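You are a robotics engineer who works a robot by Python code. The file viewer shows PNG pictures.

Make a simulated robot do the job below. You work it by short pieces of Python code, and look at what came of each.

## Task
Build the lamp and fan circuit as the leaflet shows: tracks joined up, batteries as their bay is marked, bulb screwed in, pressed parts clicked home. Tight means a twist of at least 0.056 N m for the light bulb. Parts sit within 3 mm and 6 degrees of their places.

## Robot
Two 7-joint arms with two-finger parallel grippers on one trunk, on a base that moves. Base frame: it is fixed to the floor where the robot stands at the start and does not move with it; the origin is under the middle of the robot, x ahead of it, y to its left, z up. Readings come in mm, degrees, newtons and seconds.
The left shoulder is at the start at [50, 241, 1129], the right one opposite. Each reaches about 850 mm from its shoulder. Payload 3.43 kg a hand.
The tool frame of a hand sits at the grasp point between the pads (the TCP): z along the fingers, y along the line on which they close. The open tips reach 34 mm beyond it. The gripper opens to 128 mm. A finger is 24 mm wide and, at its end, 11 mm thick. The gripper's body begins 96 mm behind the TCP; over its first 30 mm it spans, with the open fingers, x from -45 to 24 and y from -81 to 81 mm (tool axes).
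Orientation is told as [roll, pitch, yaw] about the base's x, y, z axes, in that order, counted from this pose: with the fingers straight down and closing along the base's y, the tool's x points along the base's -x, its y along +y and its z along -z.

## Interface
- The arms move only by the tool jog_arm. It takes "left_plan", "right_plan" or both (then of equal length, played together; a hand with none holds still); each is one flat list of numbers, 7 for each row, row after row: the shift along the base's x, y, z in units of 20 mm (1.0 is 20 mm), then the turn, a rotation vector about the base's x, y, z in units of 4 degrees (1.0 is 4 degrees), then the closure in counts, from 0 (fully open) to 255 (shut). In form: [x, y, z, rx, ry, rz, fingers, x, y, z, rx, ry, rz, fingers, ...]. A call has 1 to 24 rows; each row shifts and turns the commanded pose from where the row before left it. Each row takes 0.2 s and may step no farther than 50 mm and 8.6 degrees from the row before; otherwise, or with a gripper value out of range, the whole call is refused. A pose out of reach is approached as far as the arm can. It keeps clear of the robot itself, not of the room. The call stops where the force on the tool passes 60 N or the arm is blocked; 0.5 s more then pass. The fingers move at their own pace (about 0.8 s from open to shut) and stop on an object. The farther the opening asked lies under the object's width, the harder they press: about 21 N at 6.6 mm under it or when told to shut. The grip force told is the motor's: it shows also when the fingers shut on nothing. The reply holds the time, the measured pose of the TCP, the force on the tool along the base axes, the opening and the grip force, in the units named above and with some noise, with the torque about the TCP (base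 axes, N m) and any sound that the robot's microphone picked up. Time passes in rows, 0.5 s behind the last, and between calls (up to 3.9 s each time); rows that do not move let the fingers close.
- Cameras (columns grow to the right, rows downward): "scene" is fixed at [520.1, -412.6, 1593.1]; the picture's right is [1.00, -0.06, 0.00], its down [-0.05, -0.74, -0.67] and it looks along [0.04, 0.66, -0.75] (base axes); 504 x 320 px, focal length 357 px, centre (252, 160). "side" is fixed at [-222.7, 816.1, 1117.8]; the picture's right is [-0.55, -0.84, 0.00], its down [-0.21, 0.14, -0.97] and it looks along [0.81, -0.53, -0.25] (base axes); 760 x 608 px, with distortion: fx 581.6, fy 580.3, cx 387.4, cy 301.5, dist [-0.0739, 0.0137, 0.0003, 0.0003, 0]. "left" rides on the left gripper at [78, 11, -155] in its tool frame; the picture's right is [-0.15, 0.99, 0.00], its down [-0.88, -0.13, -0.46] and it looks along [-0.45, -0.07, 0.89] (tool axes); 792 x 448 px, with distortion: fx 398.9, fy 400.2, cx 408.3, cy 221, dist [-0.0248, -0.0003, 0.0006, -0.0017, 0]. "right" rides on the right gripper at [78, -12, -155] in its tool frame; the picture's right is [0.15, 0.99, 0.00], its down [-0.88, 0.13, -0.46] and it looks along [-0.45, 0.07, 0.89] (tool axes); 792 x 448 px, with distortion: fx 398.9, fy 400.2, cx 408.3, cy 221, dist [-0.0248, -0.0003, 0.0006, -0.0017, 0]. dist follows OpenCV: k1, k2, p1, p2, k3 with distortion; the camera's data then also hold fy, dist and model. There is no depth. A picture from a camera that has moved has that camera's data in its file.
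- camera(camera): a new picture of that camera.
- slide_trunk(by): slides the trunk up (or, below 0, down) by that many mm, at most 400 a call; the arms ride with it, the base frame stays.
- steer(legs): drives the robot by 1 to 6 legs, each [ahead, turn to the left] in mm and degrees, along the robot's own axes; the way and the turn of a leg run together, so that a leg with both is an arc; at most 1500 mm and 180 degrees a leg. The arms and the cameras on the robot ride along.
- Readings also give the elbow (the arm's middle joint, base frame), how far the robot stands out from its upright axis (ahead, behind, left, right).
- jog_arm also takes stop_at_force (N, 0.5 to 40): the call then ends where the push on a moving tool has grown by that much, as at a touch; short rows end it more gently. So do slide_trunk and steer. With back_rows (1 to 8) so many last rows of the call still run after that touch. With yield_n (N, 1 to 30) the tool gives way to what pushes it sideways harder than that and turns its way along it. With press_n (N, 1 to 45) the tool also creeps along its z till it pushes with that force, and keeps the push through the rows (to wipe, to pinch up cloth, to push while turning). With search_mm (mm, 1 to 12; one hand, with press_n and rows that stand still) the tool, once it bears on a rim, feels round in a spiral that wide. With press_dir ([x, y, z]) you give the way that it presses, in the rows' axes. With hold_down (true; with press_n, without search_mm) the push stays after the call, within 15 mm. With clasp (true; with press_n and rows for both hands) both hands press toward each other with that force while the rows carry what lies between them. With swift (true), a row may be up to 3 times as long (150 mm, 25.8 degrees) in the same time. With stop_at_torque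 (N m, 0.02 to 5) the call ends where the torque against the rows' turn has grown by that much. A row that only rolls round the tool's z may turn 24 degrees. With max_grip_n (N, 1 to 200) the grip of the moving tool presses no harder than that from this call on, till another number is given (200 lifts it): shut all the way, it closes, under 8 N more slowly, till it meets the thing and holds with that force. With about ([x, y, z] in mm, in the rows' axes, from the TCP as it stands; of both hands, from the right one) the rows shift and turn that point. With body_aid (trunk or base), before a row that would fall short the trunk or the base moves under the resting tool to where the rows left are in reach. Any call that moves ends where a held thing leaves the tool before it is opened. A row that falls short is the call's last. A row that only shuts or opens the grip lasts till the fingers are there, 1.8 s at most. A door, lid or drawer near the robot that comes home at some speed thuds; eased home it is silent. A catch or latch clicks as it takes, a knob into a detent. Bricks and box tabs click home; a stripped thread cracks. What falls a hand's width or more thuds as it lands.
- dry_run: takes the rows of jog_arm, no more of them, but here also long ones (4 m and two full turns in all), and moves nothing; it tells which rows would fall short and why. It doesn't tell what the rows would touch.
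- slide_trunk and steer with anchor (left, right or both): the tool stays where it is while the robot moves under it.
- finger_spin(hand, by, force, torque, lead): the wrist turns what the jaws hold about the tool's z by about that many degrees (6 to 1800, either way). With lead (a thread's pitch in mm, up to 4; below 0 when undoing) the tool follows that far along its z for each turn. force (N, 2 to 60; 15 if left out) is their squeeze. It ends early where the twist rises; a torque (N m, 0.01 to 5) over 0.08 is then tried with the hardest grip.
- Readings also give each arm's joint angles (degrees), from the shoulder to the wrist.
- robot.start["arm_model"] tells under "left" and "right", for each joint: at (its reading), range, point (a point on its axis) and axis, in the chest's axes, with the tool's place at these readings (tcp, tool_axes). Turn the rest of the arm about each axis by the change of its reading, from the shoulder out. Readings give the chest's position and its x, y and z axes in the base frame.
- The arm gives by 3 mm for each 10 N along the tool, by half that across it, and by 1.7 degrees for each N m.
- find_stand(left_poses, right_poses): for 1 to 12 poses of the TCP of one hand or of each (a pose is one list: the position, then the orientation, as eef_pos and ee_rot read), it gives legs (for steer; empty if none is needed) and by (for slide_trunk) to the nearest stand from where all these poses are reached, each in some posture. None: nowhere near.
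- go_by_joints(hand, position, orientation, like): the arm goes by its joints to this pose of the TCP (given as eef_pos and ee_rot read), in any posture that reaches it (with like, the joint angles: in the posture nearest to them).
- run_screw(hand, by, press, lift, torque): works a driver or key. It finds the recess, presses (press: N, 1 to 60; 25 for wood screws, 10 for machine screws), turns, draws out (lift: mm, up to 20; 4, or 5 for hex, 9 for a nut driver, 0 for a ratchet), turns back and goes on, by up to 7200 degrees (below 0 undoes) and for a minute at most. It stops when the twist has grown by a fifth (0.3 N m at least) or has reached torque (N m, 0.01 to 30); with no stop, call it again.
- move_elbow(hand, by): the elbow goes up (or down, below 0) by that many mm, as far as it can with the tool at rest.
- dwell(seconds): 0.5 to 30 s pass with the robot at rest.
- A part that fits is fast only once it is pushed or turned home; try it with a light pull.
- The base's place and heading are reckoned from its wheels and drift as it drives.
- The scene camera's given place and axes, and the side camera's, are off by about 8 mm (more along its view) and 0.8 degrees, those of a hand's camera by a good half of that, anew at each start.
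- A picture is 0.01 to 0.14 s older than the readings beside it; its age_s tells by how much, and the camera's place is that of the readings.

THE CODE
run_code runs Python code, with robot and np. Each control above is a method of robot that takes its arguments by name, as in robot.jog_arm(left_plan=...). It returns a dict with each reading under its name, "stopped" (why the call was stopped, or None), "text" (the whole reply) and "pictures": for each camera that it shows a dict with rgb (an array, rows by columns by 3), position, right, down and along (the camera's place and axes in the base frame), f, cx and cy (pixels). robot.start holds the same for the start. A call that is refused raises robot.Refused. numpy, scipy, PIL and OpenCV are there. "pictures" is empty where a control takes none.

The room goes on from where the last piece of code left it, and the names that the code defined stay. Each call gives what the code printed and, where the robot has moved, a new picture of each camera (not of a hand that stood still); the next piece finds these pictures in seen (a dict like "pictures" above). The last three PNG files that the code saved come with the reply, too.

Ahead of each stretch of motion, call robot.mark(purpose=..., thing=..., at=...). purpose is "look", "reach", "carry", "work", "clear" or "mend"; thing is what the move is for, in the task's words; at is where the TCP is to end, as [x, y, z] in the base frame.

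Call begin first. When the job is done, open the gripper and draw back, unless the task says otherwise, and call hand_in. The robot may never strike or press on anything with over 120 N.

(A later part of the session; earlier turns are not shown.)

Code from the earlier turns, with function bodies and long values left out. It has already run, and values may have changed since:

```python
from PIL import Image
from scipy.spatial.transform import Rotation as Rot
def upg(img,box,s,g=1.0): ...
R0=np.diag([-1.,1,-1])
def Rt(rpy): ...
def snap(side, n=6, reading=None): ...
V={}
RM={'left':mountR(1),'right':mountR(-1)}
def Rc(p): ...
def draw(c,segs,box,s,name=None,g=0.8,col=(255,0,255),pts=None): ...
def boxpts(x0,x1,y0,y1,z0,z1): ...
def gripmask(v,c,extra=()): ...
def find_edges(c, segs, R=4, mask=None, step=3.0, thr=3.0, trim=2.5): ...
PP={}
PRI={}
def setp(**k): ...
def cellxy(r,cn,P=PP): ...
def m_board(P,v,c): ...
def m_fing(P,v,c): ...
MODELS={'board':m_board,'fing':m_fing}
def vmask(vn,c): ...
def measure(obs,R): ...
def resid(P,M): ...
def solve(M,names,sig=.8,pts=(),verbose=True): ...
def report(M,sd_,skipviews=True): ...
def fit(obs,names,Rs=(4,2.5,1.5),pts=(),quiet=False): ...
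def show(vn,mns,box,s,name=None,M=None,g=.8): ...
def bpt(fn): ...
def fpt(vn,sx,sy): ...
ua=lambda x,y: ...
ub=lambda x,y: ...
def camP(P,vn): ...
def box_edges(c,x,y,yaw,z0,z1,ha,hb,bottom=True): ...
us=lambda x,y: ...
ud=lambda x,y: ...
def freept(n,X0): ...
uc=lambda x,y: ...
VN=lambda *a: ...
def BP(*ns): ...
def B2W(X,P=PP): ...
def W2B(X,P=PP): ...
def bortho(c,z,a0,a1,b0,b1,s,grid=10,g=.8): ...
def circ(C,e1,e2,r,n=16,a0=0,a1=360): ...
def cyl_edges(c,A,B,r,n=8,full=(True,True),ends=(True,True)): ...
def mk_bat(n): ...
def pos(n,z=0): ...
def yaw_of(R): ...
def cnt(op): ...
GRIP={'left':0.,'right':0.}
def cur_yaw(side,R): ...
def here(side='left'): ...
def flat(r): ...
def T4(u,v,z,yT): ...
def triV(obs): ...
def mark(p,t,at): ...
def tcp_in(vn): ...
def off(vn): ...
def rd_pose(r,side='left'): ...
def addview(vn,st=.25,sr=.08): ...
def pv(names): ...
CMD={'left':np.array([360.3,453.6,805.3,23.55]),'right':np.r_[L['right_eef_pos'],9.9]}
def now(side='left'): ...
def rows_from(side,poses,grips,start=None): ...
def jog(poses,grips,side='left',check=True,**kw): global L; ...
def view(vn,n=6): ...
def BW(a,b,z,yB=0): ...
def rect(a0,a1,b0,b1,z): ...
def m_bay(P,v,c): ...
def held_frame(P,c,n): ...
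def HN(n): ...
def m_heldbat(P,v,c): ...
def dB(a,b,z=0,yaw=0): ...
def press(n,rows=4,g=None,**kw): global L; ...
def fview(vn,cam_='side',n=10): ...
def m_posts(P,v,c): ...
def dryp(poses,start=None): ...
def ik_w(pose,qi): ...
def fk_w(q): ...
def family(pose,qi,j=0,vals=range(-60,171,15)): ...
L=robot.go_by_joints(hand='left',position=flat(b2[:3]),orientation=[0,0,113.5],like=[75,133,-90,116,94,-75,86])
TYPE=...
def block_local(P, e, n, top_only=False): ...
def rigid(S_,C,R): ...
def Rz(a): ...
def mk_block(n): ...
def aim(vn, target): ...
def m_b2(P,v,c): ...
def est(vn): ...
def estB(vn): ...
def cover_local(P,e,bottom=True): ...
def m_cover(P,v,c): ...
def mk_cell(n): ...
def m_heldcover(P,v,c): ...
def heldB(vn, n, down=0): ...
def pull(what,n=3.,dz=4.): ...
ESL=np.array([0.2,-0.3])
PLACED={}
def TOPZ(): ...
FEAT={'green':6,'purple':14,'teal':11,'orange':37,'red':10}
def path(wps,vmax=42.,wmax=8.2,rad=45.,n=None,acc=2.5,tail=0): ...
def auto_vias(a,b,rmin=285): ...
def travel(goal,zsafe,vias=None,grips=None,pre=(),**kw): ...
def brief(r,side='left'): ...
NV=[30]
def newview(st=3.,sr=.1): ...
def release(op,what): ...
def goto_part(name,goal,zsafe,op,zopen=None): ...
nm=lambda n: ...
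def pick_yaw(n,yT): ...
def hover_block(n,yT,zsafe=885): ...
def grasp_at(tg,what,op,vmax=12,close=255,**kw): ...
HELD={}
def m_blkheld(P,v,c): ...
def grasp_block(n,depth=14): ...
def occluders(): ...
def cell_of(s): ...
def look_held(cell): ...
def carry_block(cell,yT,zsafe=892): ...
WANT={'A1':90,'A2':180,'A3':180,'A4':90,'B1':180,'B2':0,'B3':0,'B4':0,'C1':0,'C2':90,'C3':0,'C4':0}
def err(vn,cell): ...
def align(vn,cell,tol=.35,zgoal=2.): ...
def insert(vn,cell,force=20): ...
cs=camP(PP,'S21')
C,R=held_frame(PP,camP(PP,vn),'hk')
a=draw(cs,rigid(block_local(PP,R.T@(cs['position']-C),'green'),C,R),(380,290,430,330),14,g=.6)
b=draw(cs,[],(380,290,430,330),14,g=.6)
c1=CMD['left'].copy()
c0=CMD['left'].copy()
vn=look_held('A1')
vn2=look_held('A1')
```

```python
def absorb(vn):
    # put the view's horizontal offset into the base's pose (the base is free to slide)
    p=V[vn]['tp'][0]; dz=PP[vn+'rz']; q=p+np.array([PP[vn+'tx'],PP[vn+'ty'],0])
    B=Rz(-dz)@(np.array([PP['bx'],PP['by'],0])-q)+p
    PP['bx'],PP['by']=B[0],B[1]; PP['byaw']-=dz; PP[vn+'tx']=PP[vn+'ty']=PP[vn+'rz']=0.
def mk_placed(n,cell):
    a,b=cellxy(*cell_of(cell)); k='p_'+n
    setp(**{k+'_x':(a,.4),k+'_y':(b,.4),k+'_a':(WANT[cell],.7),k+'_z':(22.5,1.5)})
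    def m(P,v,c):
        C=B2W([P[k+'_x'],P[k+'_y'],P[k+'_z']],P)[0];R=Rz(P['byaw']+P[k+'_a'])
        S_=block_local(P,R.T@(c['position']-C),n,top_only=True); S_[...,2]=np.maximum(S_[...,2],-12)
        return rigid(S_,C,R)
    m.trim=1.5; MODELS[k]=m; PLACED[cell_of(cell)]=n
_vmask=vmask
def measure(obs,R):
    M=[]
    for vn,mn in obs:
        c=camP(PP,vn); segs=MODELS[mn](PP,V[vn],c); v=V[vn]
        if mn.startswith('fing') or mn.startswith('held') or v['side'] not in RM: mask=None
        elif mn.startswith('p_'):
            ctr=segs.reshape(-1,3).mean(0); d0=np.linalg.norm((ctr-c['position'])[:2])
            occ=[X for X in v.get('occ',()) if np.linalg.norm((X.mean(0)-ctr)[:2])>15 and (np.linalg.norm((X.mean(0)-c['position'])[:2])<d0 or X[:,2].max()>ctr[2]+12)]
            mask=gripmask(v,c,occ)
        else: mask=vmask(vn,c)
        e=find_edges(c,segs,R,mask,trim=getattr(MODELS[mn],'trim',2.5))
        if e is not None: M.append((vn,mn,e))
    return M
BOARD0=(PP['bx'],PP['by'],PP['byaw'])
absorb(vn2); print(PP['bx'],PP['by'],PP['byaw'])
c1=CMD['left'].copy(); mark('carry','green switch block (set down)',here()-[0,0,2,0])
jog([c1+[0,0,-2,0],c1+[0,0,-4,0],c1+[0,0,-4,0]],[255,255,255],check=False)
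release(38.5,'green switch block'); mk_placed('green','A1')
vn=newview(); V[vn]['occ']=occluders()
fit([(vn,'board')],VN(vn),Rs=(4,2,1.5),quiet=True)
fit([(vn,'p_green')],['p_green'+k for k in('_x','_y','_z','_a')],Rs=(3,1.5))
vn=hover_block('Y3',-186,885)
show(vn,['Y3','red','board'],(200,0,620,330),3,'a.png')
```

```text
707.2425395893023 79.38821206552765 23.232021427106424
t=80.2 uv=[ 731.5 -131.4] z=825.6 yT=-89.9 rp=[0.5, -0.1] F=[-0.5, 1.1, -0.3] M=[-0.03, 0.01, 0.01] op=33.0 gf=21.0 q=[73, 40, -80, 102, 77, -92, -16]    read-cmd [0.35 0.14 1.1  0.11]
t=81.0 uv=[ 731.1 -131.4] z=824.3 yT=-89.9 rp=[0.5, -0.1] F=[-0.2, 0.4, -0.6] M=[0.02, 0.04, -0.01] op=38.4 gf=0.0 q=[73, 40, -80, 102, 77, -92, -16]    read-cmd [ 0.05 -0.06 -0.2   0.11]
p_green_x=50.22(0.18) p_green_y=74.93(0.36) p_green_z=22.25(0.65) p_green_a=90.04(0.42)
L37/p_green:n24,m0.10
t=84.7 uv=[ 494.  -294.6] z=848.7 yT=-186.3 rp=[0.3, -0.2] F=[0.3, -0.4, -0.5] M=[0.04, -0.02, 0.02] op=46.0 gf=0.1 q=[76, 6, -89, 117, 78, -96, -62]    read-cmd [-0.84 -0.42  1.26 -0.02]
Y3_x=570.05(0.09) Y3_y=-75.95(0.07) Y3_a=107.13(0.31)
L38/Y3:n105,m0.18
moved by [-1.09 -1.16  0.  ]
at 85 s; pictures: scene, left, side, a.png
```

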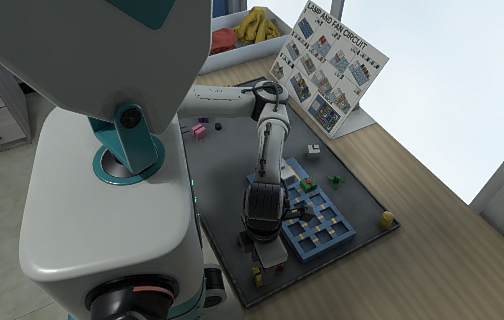

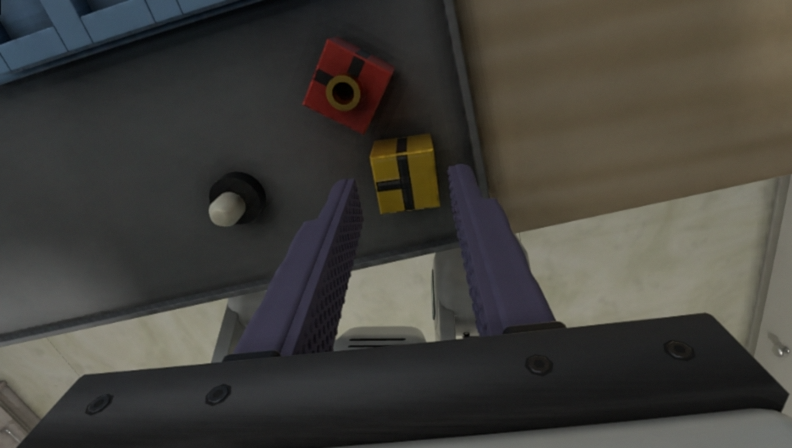

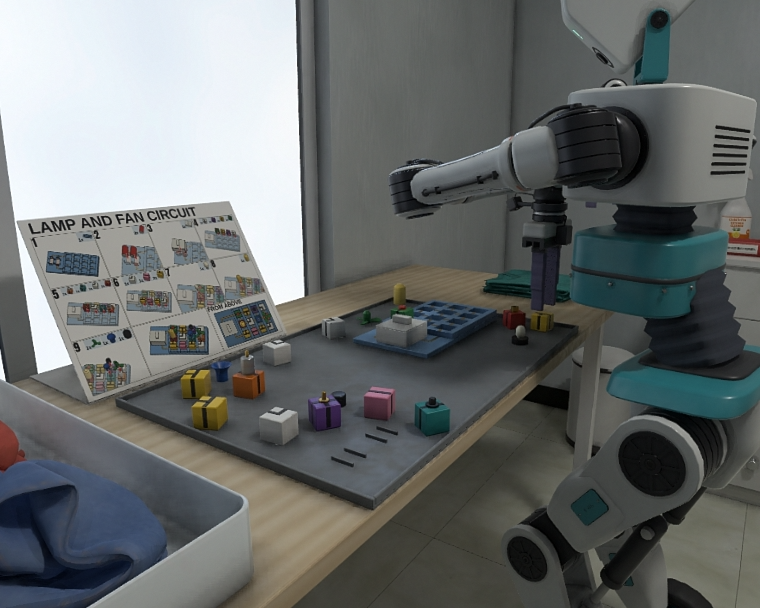

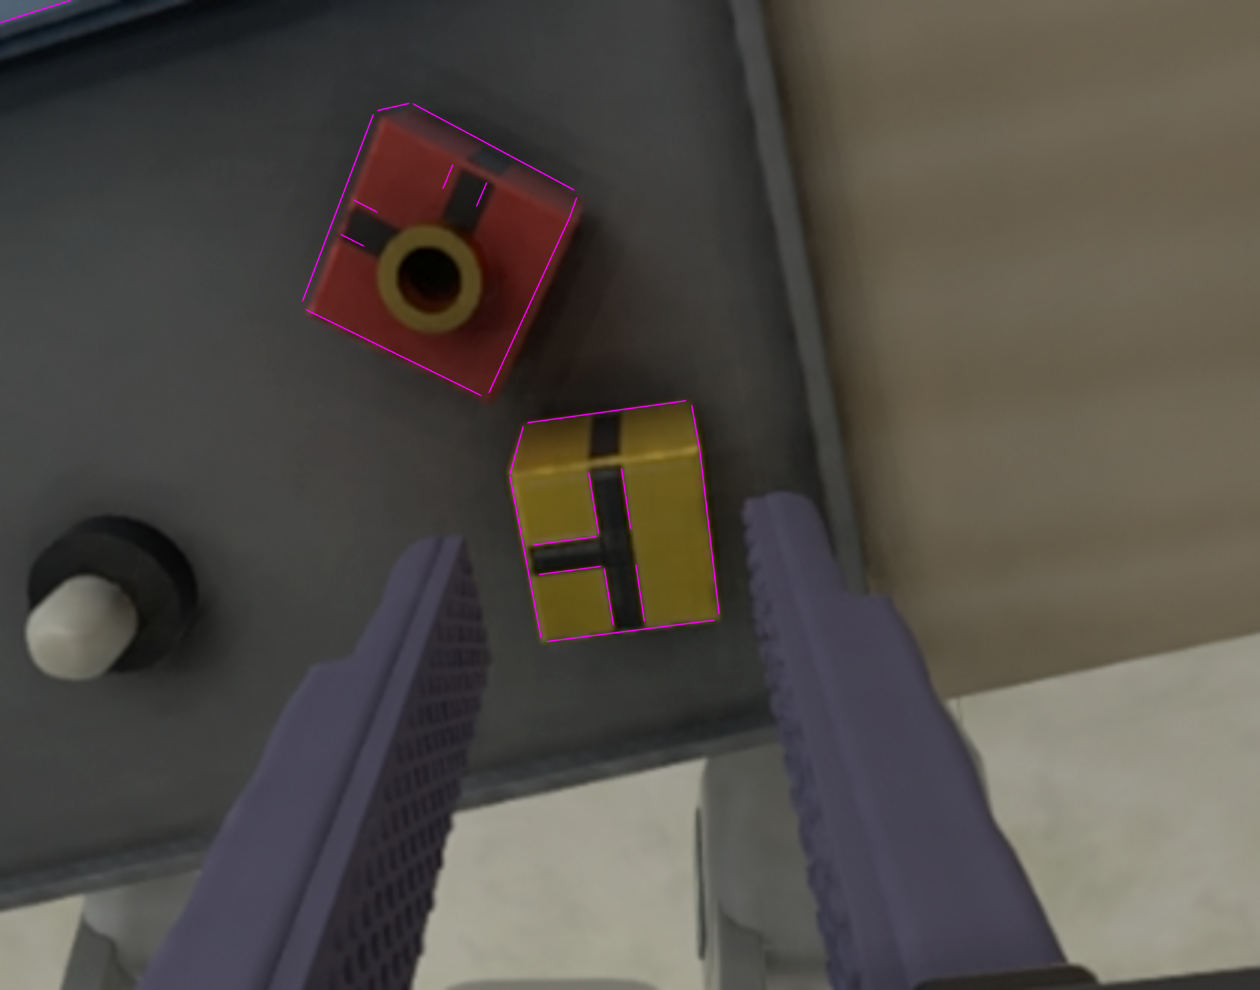

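```python
def held_frame(P,c,n):
    p,R=c['tool']; Rh=R@R0@Rot.from_euler('xy',[P[n+'rx'],P[n+'ry']],degrees=True).as_matrix()@Rz(P[n+'rz'])
    return p+R@np.array([P[n+'x'],P[n+'y'],P[n+'z']]),Rh
def grasp_pitch():
    p,R=now(); z=(R@R0).T@[0,0,1]; return np.degrees(np.arctan2(z[0],z[2]))
def grasp_block(n,depth=14):
    yaw=PP[n+'_a']+90*round((CMD['left'][3]-PP[n+'_a'])/90)
    grasp_at(np.r_[pos(n,TOPZ()-depth+34),yaw],nm(n),46)
    assert 31<L['left_opening']<35.5
    HELD['n']=n; rel=90*round((PP[n+'_a']-yaw)/90)
    setp(hkx=(0,1.5),hky=(0,.3),hkz=(here()[2]-TOPZ(),.2),hkrx=(0,.15),hkry=(grasp_pitch(),.2),hkrz=(rel,.3))
def err(vn,cell): e=heldB(vn,'hk',34); e[:2]-=cellxy(*cell_of(cell)); return e
def look_held(cell):
    vn=newview(); V[vn]['occ']=[]
    fit([(vn,'blk_held')],HN('hk'),Rs=(4,2,1.3),quiet=True)
    c=camP(PP,vn); C,R=held_frame(PP,c,'hk'); n=HELD['n']
    V[vn]['occ']=occluders()+[boxpts(-18,18,-18,18,-33,0)@R.T+C,boxpts(-11,11,-11,11,0,FEAT.get(n,0))@R.T+C]
    M=fit([(vn,'board')],VN(vn),Rs=(5,3,1.5),quiet=True)
    rs=np.concatenate(resid(PP,M))
    print('held',np.round([PP[k] for k in HN('hk')],2),'view',np.round([PP[k] for k in VN(vn)],2),'n',len(rs),'med',np.median(abs(rs)).round(2),'ERR',err(vn,cell))
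    return vn
def carry_block(cell,yT,zsafe=892,vias=None):
    a,b=cellxy(*cell_of(cell)); n=HELD['n']
    ref=(yT+PP['hkrz'])%360; want=WANT[cell]; per=180 if TYPE[n]=='I' else 360
    assert abs((ref-want+per/2)%per-per/2)<5,(ref,want)
    v0=newview(); V[v0]['occ']=[]; fit([(v0,'blk_held')],HN('hk')[:2],Rs=(4,2,1.3),quiet=True)
    h=BW(a,b,PP['bz']+5+34+PP['hkz'],yT); h[:2]-=ESL+(Rt([0,0,h[3]])@[PP['hkx'],PP['hky'],0])[:2]; h[2]-=(here()-CMD['left'])[2]
    mark('carry',nm(n),h); travel(h,zsafe,vias)
    return look_held(cell)
def align(vn,cell,tol=.4,zgoal=2.5):
    for it in range(2):
        e=err(vn,cell)
        if max(abs(e[0]),abs(e[1]))<(tol if it==0 else .55) and abs(e[3])<.6: break
        dz=-max(0,min(e[2]-zgoal,2.5 if it==0 else 1))
        c1=CMD['left']+dB(-e[0],-e[1],dz,-e[3]*(abs(e[3])>.25))
        jog([(CMD['left']+c1)/2,c1],255,check=False); print('  err',err(vn,cell))
def insert(vn,cell,force=12):
    e=err(vn,cell); c1=CMD['left'].copy(); n=HELD['n']
    mark('work',nm(n)+' (push down into its socket)',here()-[0,0,e[2]+12,0])
    jog([c1+[0,0,-z,0] for z in np.arange(3,e[2]+12+10,3)],255,stop_at_force=force,check=False)
    if L['stopped']: CMD['left'][2]=here()[2]-1
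    e=err(vn,cell); print('  now',e); return e[2]<-10.3
grasp_block('Y3')
vn=carry_block('A2',-90,890)
show(vn,['blk_held','board','p_green'],(200,30,620,330),3,'a.png')
```

```text
t=86.6 uv=[ 492.8 -295.7] z=817.4 yT=-185.9 rp=[0.4, -0.2] F=[0.1, -0.1, 0.0] M=[0.01, 0.0, 0.02] op=32.7 gf=20.6 q=[74, 6, -92, 116, 74, -93, -62]    read-cmd [-0.25 -1.05 -0.28  0.25]
t=90.6 uv=[ 727.8 -182.2] z=847.7 yT=-89.9 rp=[0.7, 0.1] F=[0.3, -1.1, -0.1] M=[0.01, 0.01, -0.01] op=32.7 gf=21.1 q=[76, 32, -79, 98, 78, -94, -12]    read-cmd [-3.02 -0.61  1.47  0.17]
held [  1.36   0.12  18.    -0.01   0.23 270.03] view [ 0.93 -1.84 -0.2  -0.11  0.07  0.1 ] n 736 med 0.18 ERR [-2.41 -0.84  6.51  0.3 ]
at 91 s; pictures: scene, left, side, a.png
```

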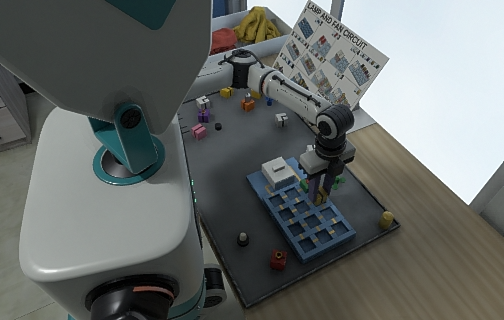

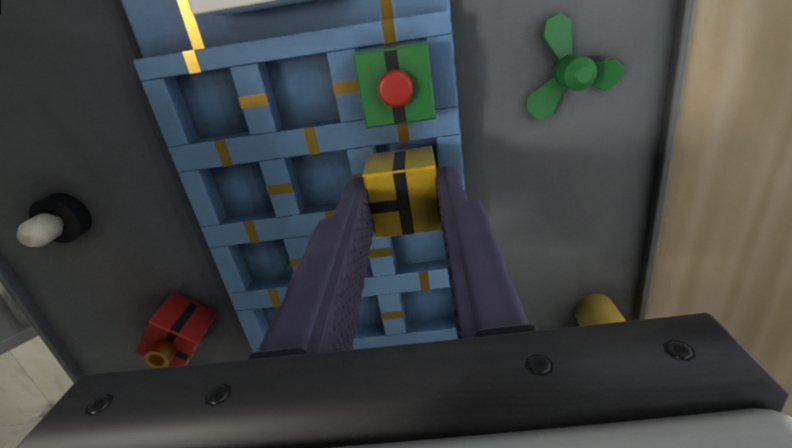

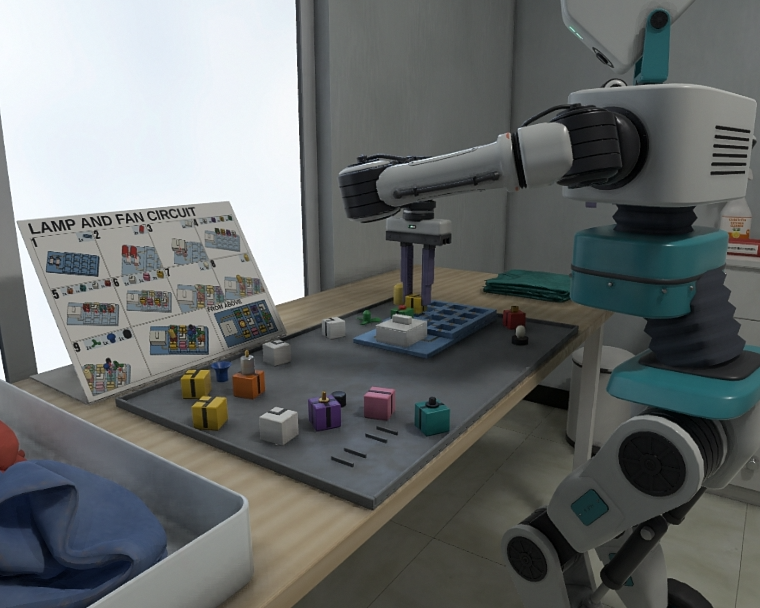

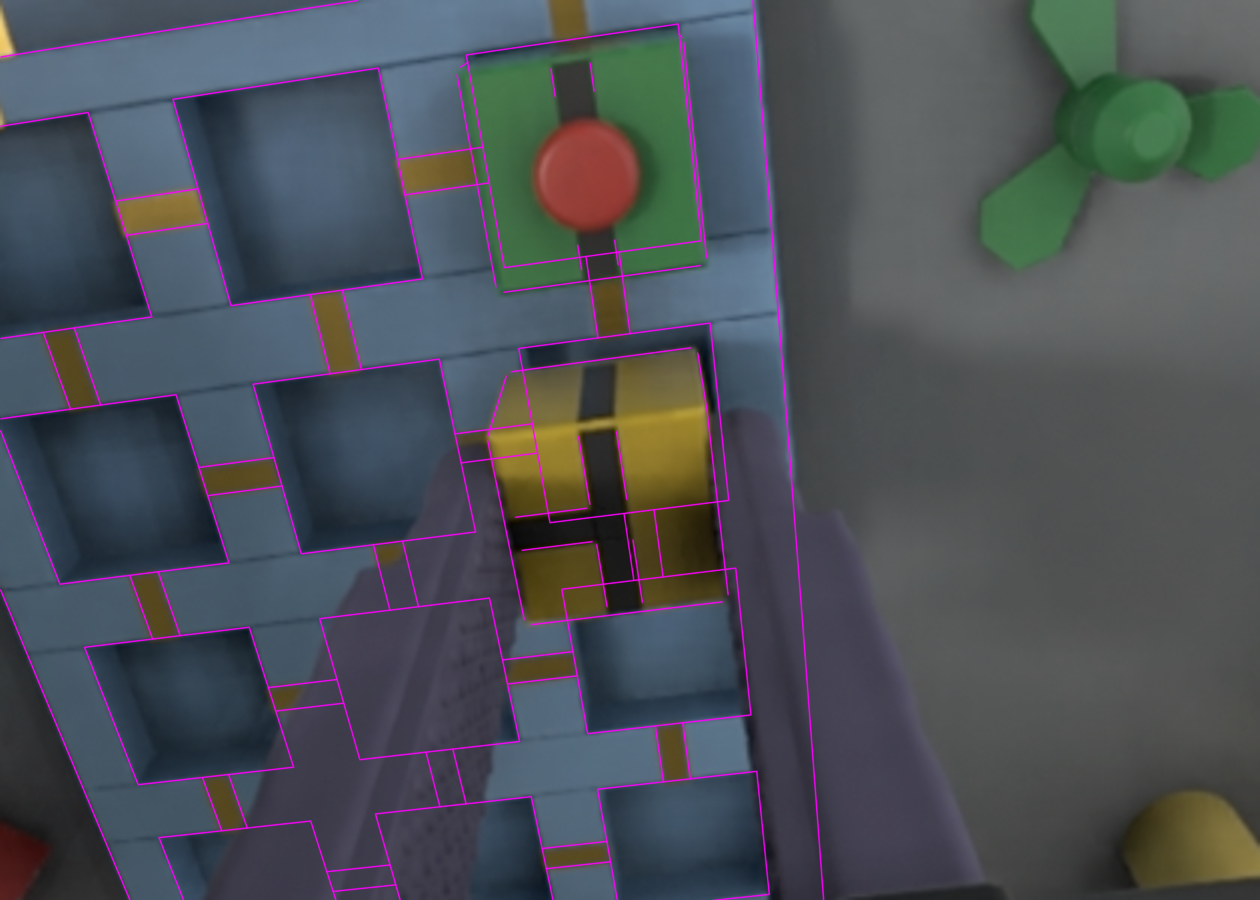

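```python
PP['bx'],PP['by'],PP['byaw']=BOARD0
def relook(cell,heldfit=False):
    vn=newview(); c=camP(PP,vn); C,R=held_frame(PP,c,'hk'); n=HELD['n']
    V[vn]['occ']=occluders()+[boxpts(-18,18,-18,18,-33,0)@R.T+C,boxpts(-11,11,-11,11,0,FEAT.get(n,0))@R.T+C]
    M=fit([(vn,'board')]+[(vn,'p_'+k) for k in PLACED.values() if k in GOOD],VN(vn),Rs=(5,3,1.5),quiet=True); rs=np.concatenate(resid(PP,M))
    print('  view',np.round([PP[k] for k in VN(vn)[:3]],2),'n',len(rs),'med',np.median(abs(rs)).round(2),'ERR',err(vn,cell)); return vn
GOOD=set()
def lag(): d=(here()-CMD['left'])[:2]-ESL; return (np.r_[d,0]@Rz(PP['byaw']))[:2]
def align(vn,cell,tol=.5):
    for it in range(3):
        e=err(vn,cell)
        if max(abs(e[0]),abs(e[1]))<(tol if it==0 else .65) and abs(e[3])<.7: break
        dz=-max(0,min(e[2]-2.5,3.5)); d=-e[:2]+(lag()*.5 if it==0 else 0)
        c1=CMD['left']+dB(d[0],d[1],dz,-e[3]*(abs(e[3])>.25))
        jog([CMD['left']+(c1-CMD['left'])*.7,c1],255,check=False); vn=relook(cell)
    return vn
def insert(vn,cell,force=12):
    e=err(vn,cell); c1=CMD['left'].copy(); n=HELD['n']
    mark('work',nm(n)+' (push down into its socket)',here()-[0,0,e[2]+12,0])
    jog([c1+[0,0,-z,0] for z in np.arange(3,e[2]+12+10,3)],255,stop_at_force=force,check=False)
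    if L['stopped']: CMD['left'][2]=here()[2]-1
    vn=relook(cell); return err(vn,cell)[2]<-10.3
vn=relook('A2'); vn=align(vn,'A2'); ok=insert(vn,'A2'); print(ok)
```

```text
view [ 0.48  0.21 -0.09] n 757 med 0.18 ERR [-2.37 -0.87  6.63  0.27]
t=91.3 uv=[ 730.2 -182.9] z=842.6 yT=-90.5 rp=[0.5, 0.0] F=[-0.2, -0.5, -0.6] M=[0.01, 0.02, -0.01] op=32.7 gf=20.8 q=[75, 32, -79, 97, 78, -94, -13]    read-cmd [-0.74 -1.79 -0.13 -0.16]
  view [-0.51  2.26  1.03] n 747 med 0.18 ERR [-0.13  0.78  2.64 -0.22]
t=92.0 uv=[ 731.5 -182.9] z=843.1 yT=-90.5 rp=[0.5, 0.0] F=[0.2, 0.7, -0.5] M=[-0.02, 0.02, -0.02] op=32.7 gf=21.2 q=[75, 32, -79, 97, 78, -94, -14]    read-cmd [ 0.03 -0.62  0.51 -0.16]
  view [-0.37  1.8   0.13] n 748 med 0.16 ERR [ 1.13  0.31  2.24 -0.28]
t=92.6 uv=[ 729.8 -182.5] z=840.8 yT=-89.9 rp=[0.5, 0.0] F=[0.2, -0.7, -0.5] M=[0.02, -0.01, 0.01] op=32.7 gf=21.0 q=[75, 32, -79, 97, 77, -94, -13]    read-cmd [-0.76 -0.19 -1.79  0.16]
  view [0.56 0.81 2.06] n 741 med 0.19 ERR [-0.11 -0.69  1.87 -0.1 ]
t=93.9 uv=[ 730.6 -182.6] z=839.2 yT=-89.9 rp=[0.5, 0.2] F=[-1.1, 2.0, -0.9] M=[0.11, 0.03, -0.03] op=32.7 gf=20.7 q=[75, 32, -80, 97, 77, -94, -13] stopped in row 4 (left hand): the force on the tool changed by as much as w   read-cmd [-0.06  0.01 17.61  0.16]
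  view [-0.44  1.06  0.04] n 748 med 0.2 ERR [-0.19  0.07 -1.74  0.25]
False
at 94 s; pictures: scene, left, side
```

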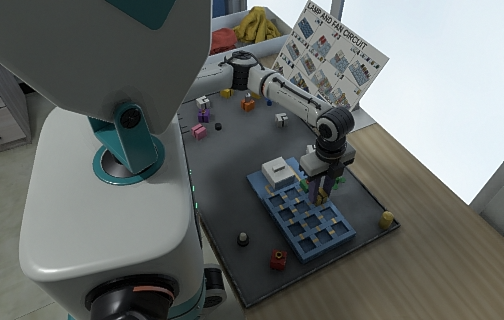

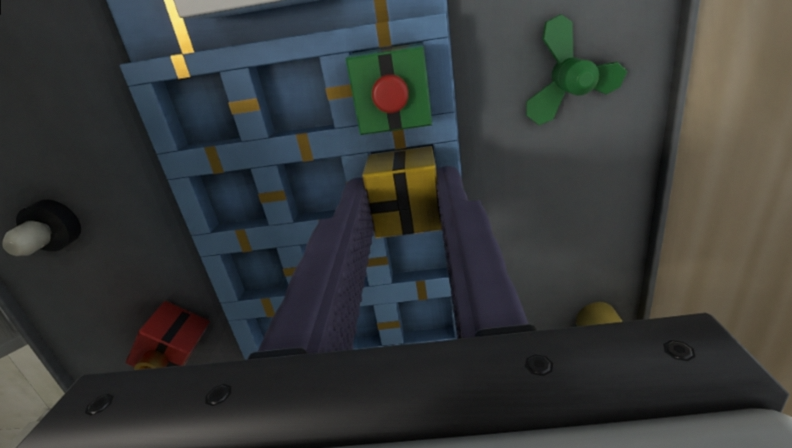

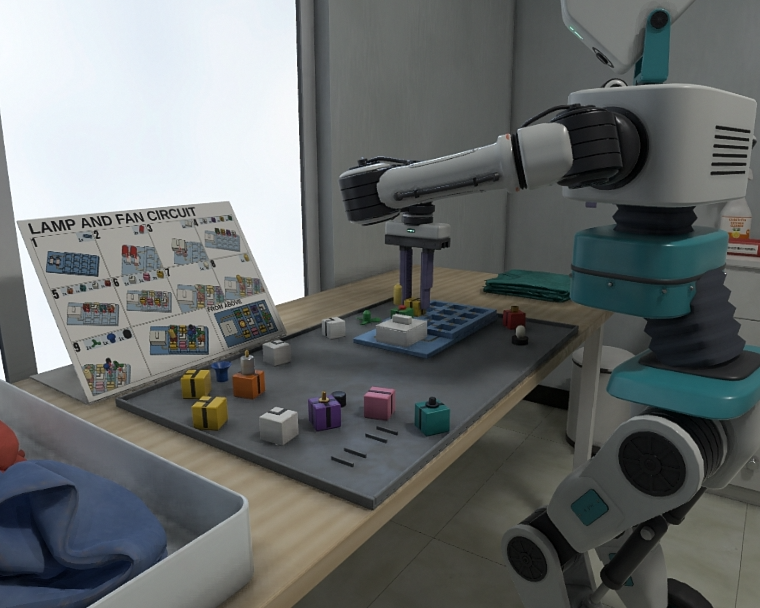

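```python
vn=f'L{NV[0]}'; old={k:PP[k] for k in HN('hk')}; oldp=dict(PRI)
V[vn]['occ'],occ=[],V[vn]['occ']
PRI['hkz']=(18.5,3); PRI['hkry']=(0,2)
def m_blkheld2(P,v,c):
    C,R=held_frame(P,c,'hk'); S_=block_local(P,R.T@(c['position']-C),HELD['n']); return rigid(S_,C,R)
V['tmp']=dict(V['L40'],occ=[]); addview('tmp')
M=fit([('tmp','blk_held')],HN('hk'),Rs=(2,1.3))
a=show('tmp',['blk_held'],(350,135,455,245),7,M=M,g=.6)
PP.update(old); PRI.update(oldp); V[vn]['occ']=occ
b=show(vn,['board'],(350,135,455,245),7,g=.6)
Image.fromarray(np.hstack([a,b])).save('a.png')
upg(V[vn]['rgb'],(355,138,450,185),16,.6).save('b.png')
```

```text
hkx=0.40(0.48) hky=-0.02(0.10) hkz=19.78(0.89) hkrx=-0.01(0.15) hkry=1.20(0.57) hkrz=270.00(0.24)
tmp/blk_held:n76,m0.18
at 94 s; pictures: a.png, b.png
```

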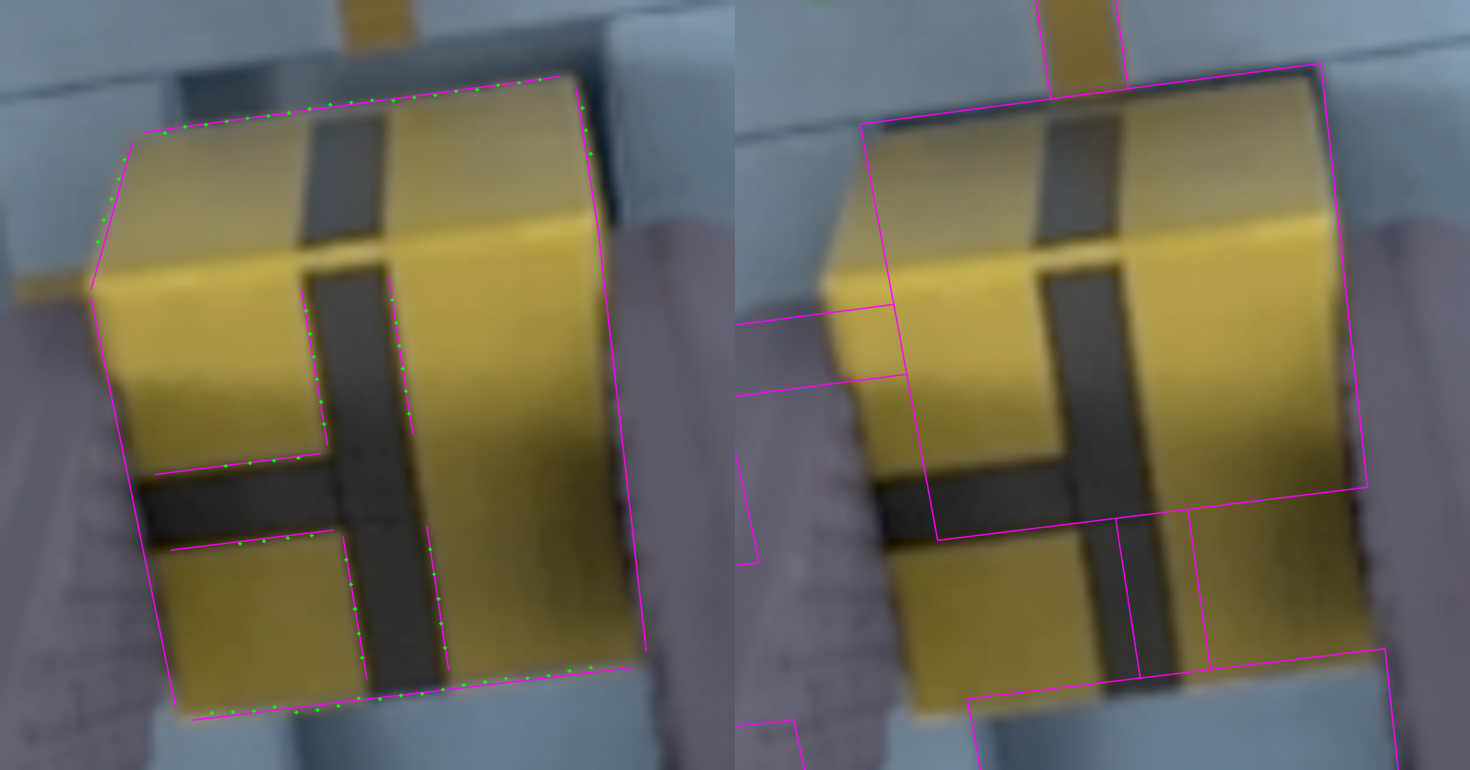

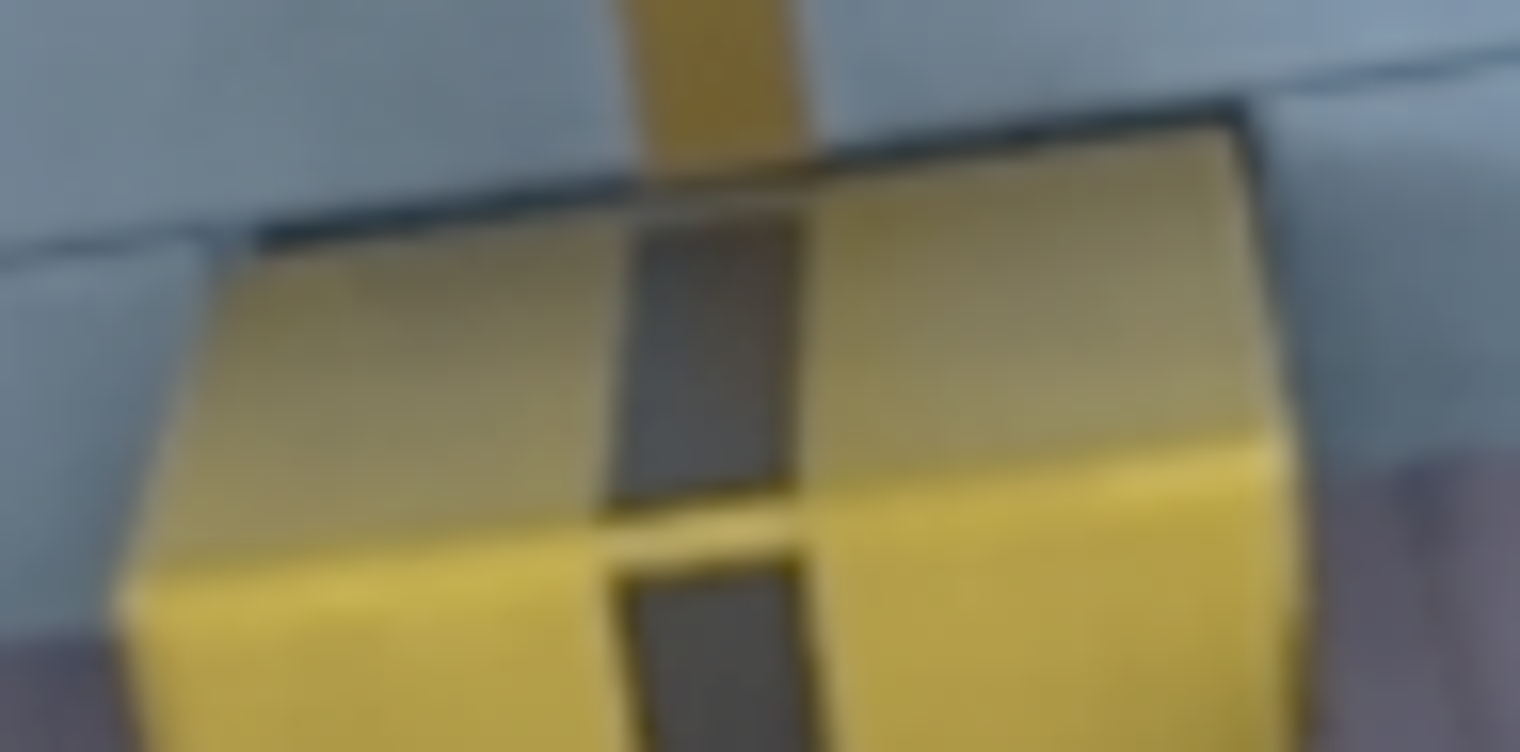

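```python
c1=CMD['left']+dB(0.1,0.8,0.5)
mark('work','yellow T block (push down into its socket)',here()-[0,0,10,0])
jog([c1]+[c1+[0,0,-z,0] for z in np.arange(2,22,3)],255,stop_at_force=16,check=False)
if L['stopped']: CMD['left'][2]=here()[2]-1
vn=relook('A2')
upg(V[vn]['rgb'],(340,125,470,250),5,.6).save('b.png')
```

```text
t=96.2 uv=[ 731.6 -181.4] z=829.9 yT=-89.9 rp=[0.3, -0.1] F=[-2.0, 2.2, 3.3] M=[0.12, 0.05, -0.02] op=32.7 gf=21.7 q=[74, 32, -80, 96, 76, -93, -13] stopped in row 8 (left hand): the force on the tool changed by as much as w   read-cmd [ 0.66  0.73 11.2   0.16]
  view [-0.39  0.08  0.24] n 760 med 0.21 ERR [  0.32   0.09 -10.84   0.22]
at 96 s; pictures: scene, left, side, b.png
```

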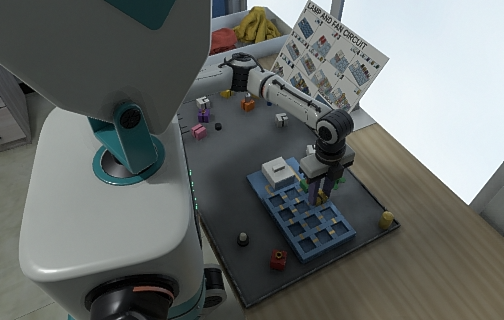

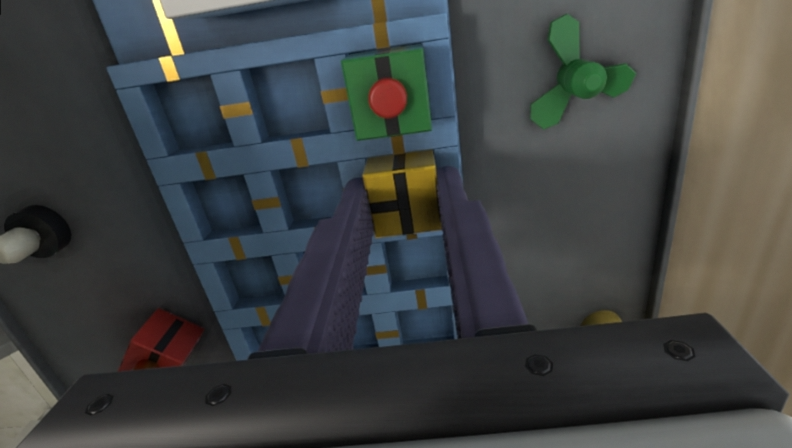

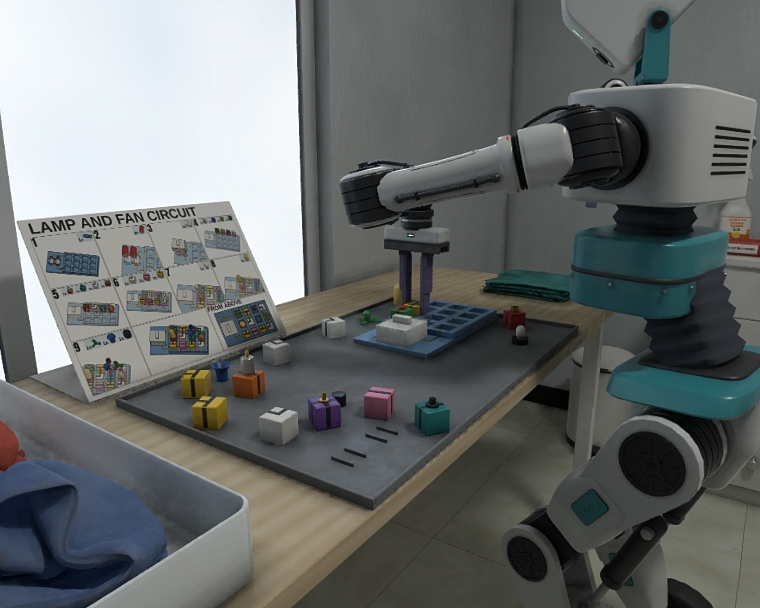

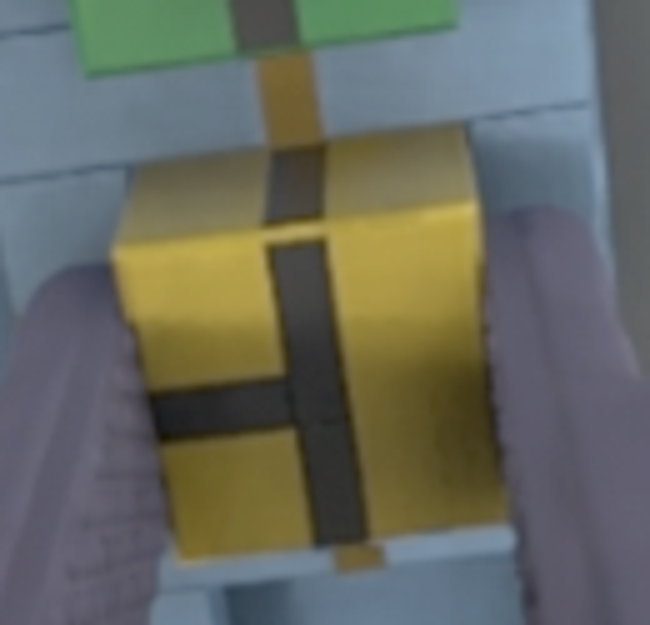

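```python
def view(vn,n=5):
    V[vn]=snap('left',n); V[vn]['op']=L['left_opening']; p,R=rd_pose(L); V[vn]['rd']=p; V[vn]['tp']=(CMD['left'][:3].copy(),R); addview(vn); return V[vn]
def heldB(vn,n,down=0):
    C,Rh=held_frame(PP,camP(PP,vn),n); X=W2B(C-Rh[:,2]*down)[0]
    return np.r_[X,(np.degrees(np.arctan2(Rh[1,0],Rh[0,0]))-PP['byaw']+45)%90-45]
ESL=np.zeros(2)
def travel(goal,zsafe,vias=None,grips=None,pre=(),settle=0,**kw):
    c0=CMD['left'].copy() if not len(pre) else np.array(pre[-1][0]); goal=np.array(goal,float)
    if vias is None: vias=auto_vias(c0,goal)
    mids=[np.r_[c0[:2],max(zsafe,c0[2]+1)]]+[np.r_[v[:2],v[2] if len(v)>2 else zsafe] for v in vias]+[np.r_[goal[:2],max(zsafe,goal[2]+1)]]
    d=np.r_[0,np.cumsum([np.linalg.norm(a-b) for a,b in zip(mids[:-1],mids[1:])])]
    w=[c0]+[np.r_[m,c0[3]+(goal[3]-c0[3])*t/d[-1]] for m,t in zip(mids,d)]+[goal]
    rads=[min(22,(mids[0][2]-c0[2])*.4)]+[100]*len(vias)+[min(22,max(mids[-1][2]-goal[2],1)*.4)]
    pl=path(w,rad=rads,wmax=8.5,vmax=45,acc=2.2,tail=1)
    chunks=[pl]
    if len(pl)+len(pre)>24:
        k=(len(pl)+len(pre))//2-len(pre); a=np.vstack([c0,pl[:k]]); b=pl[k-1:]
        chunks=[path(a,rad=1,wmax=8.5,acc=1.8),path(b,rad=1,wmax=8.5,acc=1.8,tail=1)]
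    g=GRIP['left'] if grips is None else grips
    allp=np.vstack(([np.array([p for p,_ in pre])] if len(pre) else [])+chunks)
    t=dryp(allp if len(allp)<=24 else np.vstack([allp[1:-1:2],allp[-1]]))
    if t!='ok': raise RuntimeError(t)
    left=settle
    for j,pl in enumerate(chunks):
        if j==len(chunks)-1:
            k=min(settle,24-len(pl)-(len(pre) if j==0 else 0)); left-=k; pl=np.vstack([pl]+[goal]*k)
        gs=[g(p) for p in pl] if callable(g) else [g]*len(pl)
        if len(pre) and j==0: pl=np.vstack([[p for p,_ in pre],pl]); gs=[x for _,x in pre]+gs
        r=jog(pl,gs,check=False,**kw)
        if r['stopped']: raise RuntimeError('stopped')
    if left>1: jog([goal]*(left-1),GRIP['left'],check=False)
    return r
def goto_part(name,goal,zsafe,op,zopen=None,vias=None,settle=1):
    g0=GRIP['left']; zopen=CMD['left'][2]+30 if zopen is None else zopen; st={'up':False}
    def gr(p):
        st['up']|=p[2]>zopen
        return cnt(op) if st['up'] else g0
    mark('reach',name,goal); travel(goal,zsafe,vias,grips=gr,settle=settle)
def grasp_at(tg,what,op,vmax=12,close=255,**kw):
    g=np.array(tg,float); g[3]=tg[3]-(here()[3]-CMD['left'][3])
    pl=path([CMD['left'],g],vmax=vmax,acc=2)
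    mark('reach',what,tg); jog(np.vstack([pl,g,g]),[cnt(op)]*(len(pl)+1)+[close],**kw)
def grasp_block(n,depth=14):
    yaw=PP[n+'_a']+90*round((CMD['left'][3]-PP[n+'_a'])/90)
    grasp_at(np.r_[pos(n,TOPZ()-depth+34),yaw],nm(n),46)
    assert 31<L['left_opening']<35.5
    HELD['n']=n; rel=90*round((PP[n+'_a']-yaw)/90)
    setp(hkx=(0,1.5),hky=(0,.3),hkz=(.65*CMD['left'][2]+.35*here()[2]-TOPZ()+HKB,.3),hkrx=(0,.15),hkry=(grasp_pitch(),.25),hkrz=(rel,.3))
HKB=0.5
def carry_block(cell,yT,zsafe=892,vias=None):
    a,b=cellxy(*cell_of(cell)); n=HELD['n']
    ref=(yT+PP['hkrz'])%360; want=WANT[cell]; per=180 if TYPE[n]=='I' else 360
    assert abs((ref-want+per/2)%per-per/2)<5,(ref,want)
    v0=newview(); V[v0]['occ']=[]; fit([(v0,'blk_held')],HN('hk')[:2],Rs=(4,2,1.3),quiet=True)
    h=BW(a,b,PP['bz']+5+34+PP['hkz'],yT); h[:2]-=(Rt([0,0,h[3]])@[PP['hkx'],PP['hky'],0])[:2]; h[3]-=here()[3]-CMD['left'][3]
    mark('carry',nm(n),h); travel(h,zsafe,vias,settle=5)
    vn=newview(); V[vn]['occ']=[]; fit([(vn,'blk_held')],HN('hk'),Rs=(4,2,1.3),quiet=True); print('  held',np.round([PP[k] for k in HN('hk')],2))
    return relook(cell)
def align(vn,cell,tol=.4):
    for it in range(2):
        e=err(vn,cell)
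        if max(abs(e[0]),abs(e[1]))<(tol if it==0 else .7) and abs(e[3])<.7: break
        dz=-max(0,min(e[2]-2,3.5)); d=-e[:2]*.8
        c1=CMD['left']+dB(d[0],d[1],dz,-e[3]*(abs(e[3])>.35))
        jog([CMD['left']+(c1-CMD['left'])*.7,c1,c1,c1],255,check=False); vn=relook(cell)
    return vn
def insert(vn,cell,force=18):
    e=err(vn,cell); c1=CMD['left']+dB(-e[0]*.5,-e[1]*.5); n=HELD['n']
    mark('work',nm(n)+' (push down into its socket)',here()-[0,0,e[2]+12,0])
    jog([c1+[0,0,-z,0] for z in np.arange(1.5,e[2]+12+12,3)],255,stop_at_force=force,check=False)
    if L['stopped']: CMD['left'][2]=here()[2]-1
    vn=relook(cell); return err(vn,cell)[2]<-10.
def let_go(cell):
    n=HELD['n']; release(38.5,nm(n)); mk_placed(n,cell)
    vn=newview(); V[vn]['occ']=occluders()
    fit([(vn,'board')]+[(vn,'p_'+k) for k in PLACED.values() if k in GOOD],VN(vn),Rs=(4,2,1.5),quiet=True)
    fit([(vn,'p_'+n)],['p_'+n+k for k in('_x','_y','_z','_a')],Rs=(3,1.5),quiet=True)
    print('  placed',n,np.round([PP['p_'+n+k] for k in('_x','_y','_z','_a')],2),'true-cmd',np.round([PP[k] for k in VN(vn)[:3]],2))
    CMD['left'][2]+=PP[vn+'tz']; CMD['left'][:2]+=.5*np.array([PP[vn+'tx'],PP[vn+'ty']])
    return vn
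vn=let_go('A2')
fit([(vn,'p_green')],['p_green'+k for k in('_x','_y','_z','_a')],Rs=(3,1.5))
vn=hover_block('W3',-112,880)
show(vn,['W3','board','p_green','p_Y3'],(0,0,560,330),2.5,'a.png')
```

```text
t=97.5 uv=[ 731.5 -181.5] z=830.0 yT=-89.9 rp=[0.3, -0.2] F=[-0.5, 0.1, 0.0] M=[0.0, 0.0, -0.03] op=37.8 gf=0.1 q=[74, 32, -80, 97, 76, -93, -13]    read-cmd [0.56 0.53 1.1  0.16]
  placed Y3 [ 49.99  24.76  22.29 180.2 ] true-cmd [0.18 0.61 1.36]
p_green_x=50.33(0.06) p_green_y=74.42(0.14) p_green_z=22.16(0.45) p_green_a=90.01(0.23)
L47/p_green:n80,m0.09
t=99.7 uv=[822.2 -22.3] z=845.3 yT=-112.6 rp=[0.1, 0.0] F=[1.2, 0.1, 0.5] M=[0.0, 0.01, 0.04] op=46.0 gf=0.0 q=[75, 49, -76, 86, 80, -91, -64]    read-cmd [-1.01 -0.39 -2.14 -0.05]
W3_x=766.61(0.08) W3_y=304.18(0.09) W3_a=-0.42(0.38)
L48/W3:n97,m0.24
moved by [ 1.6  -0.91  0.  ]
at 100 s; pictures: scene, left, side, a.png
```

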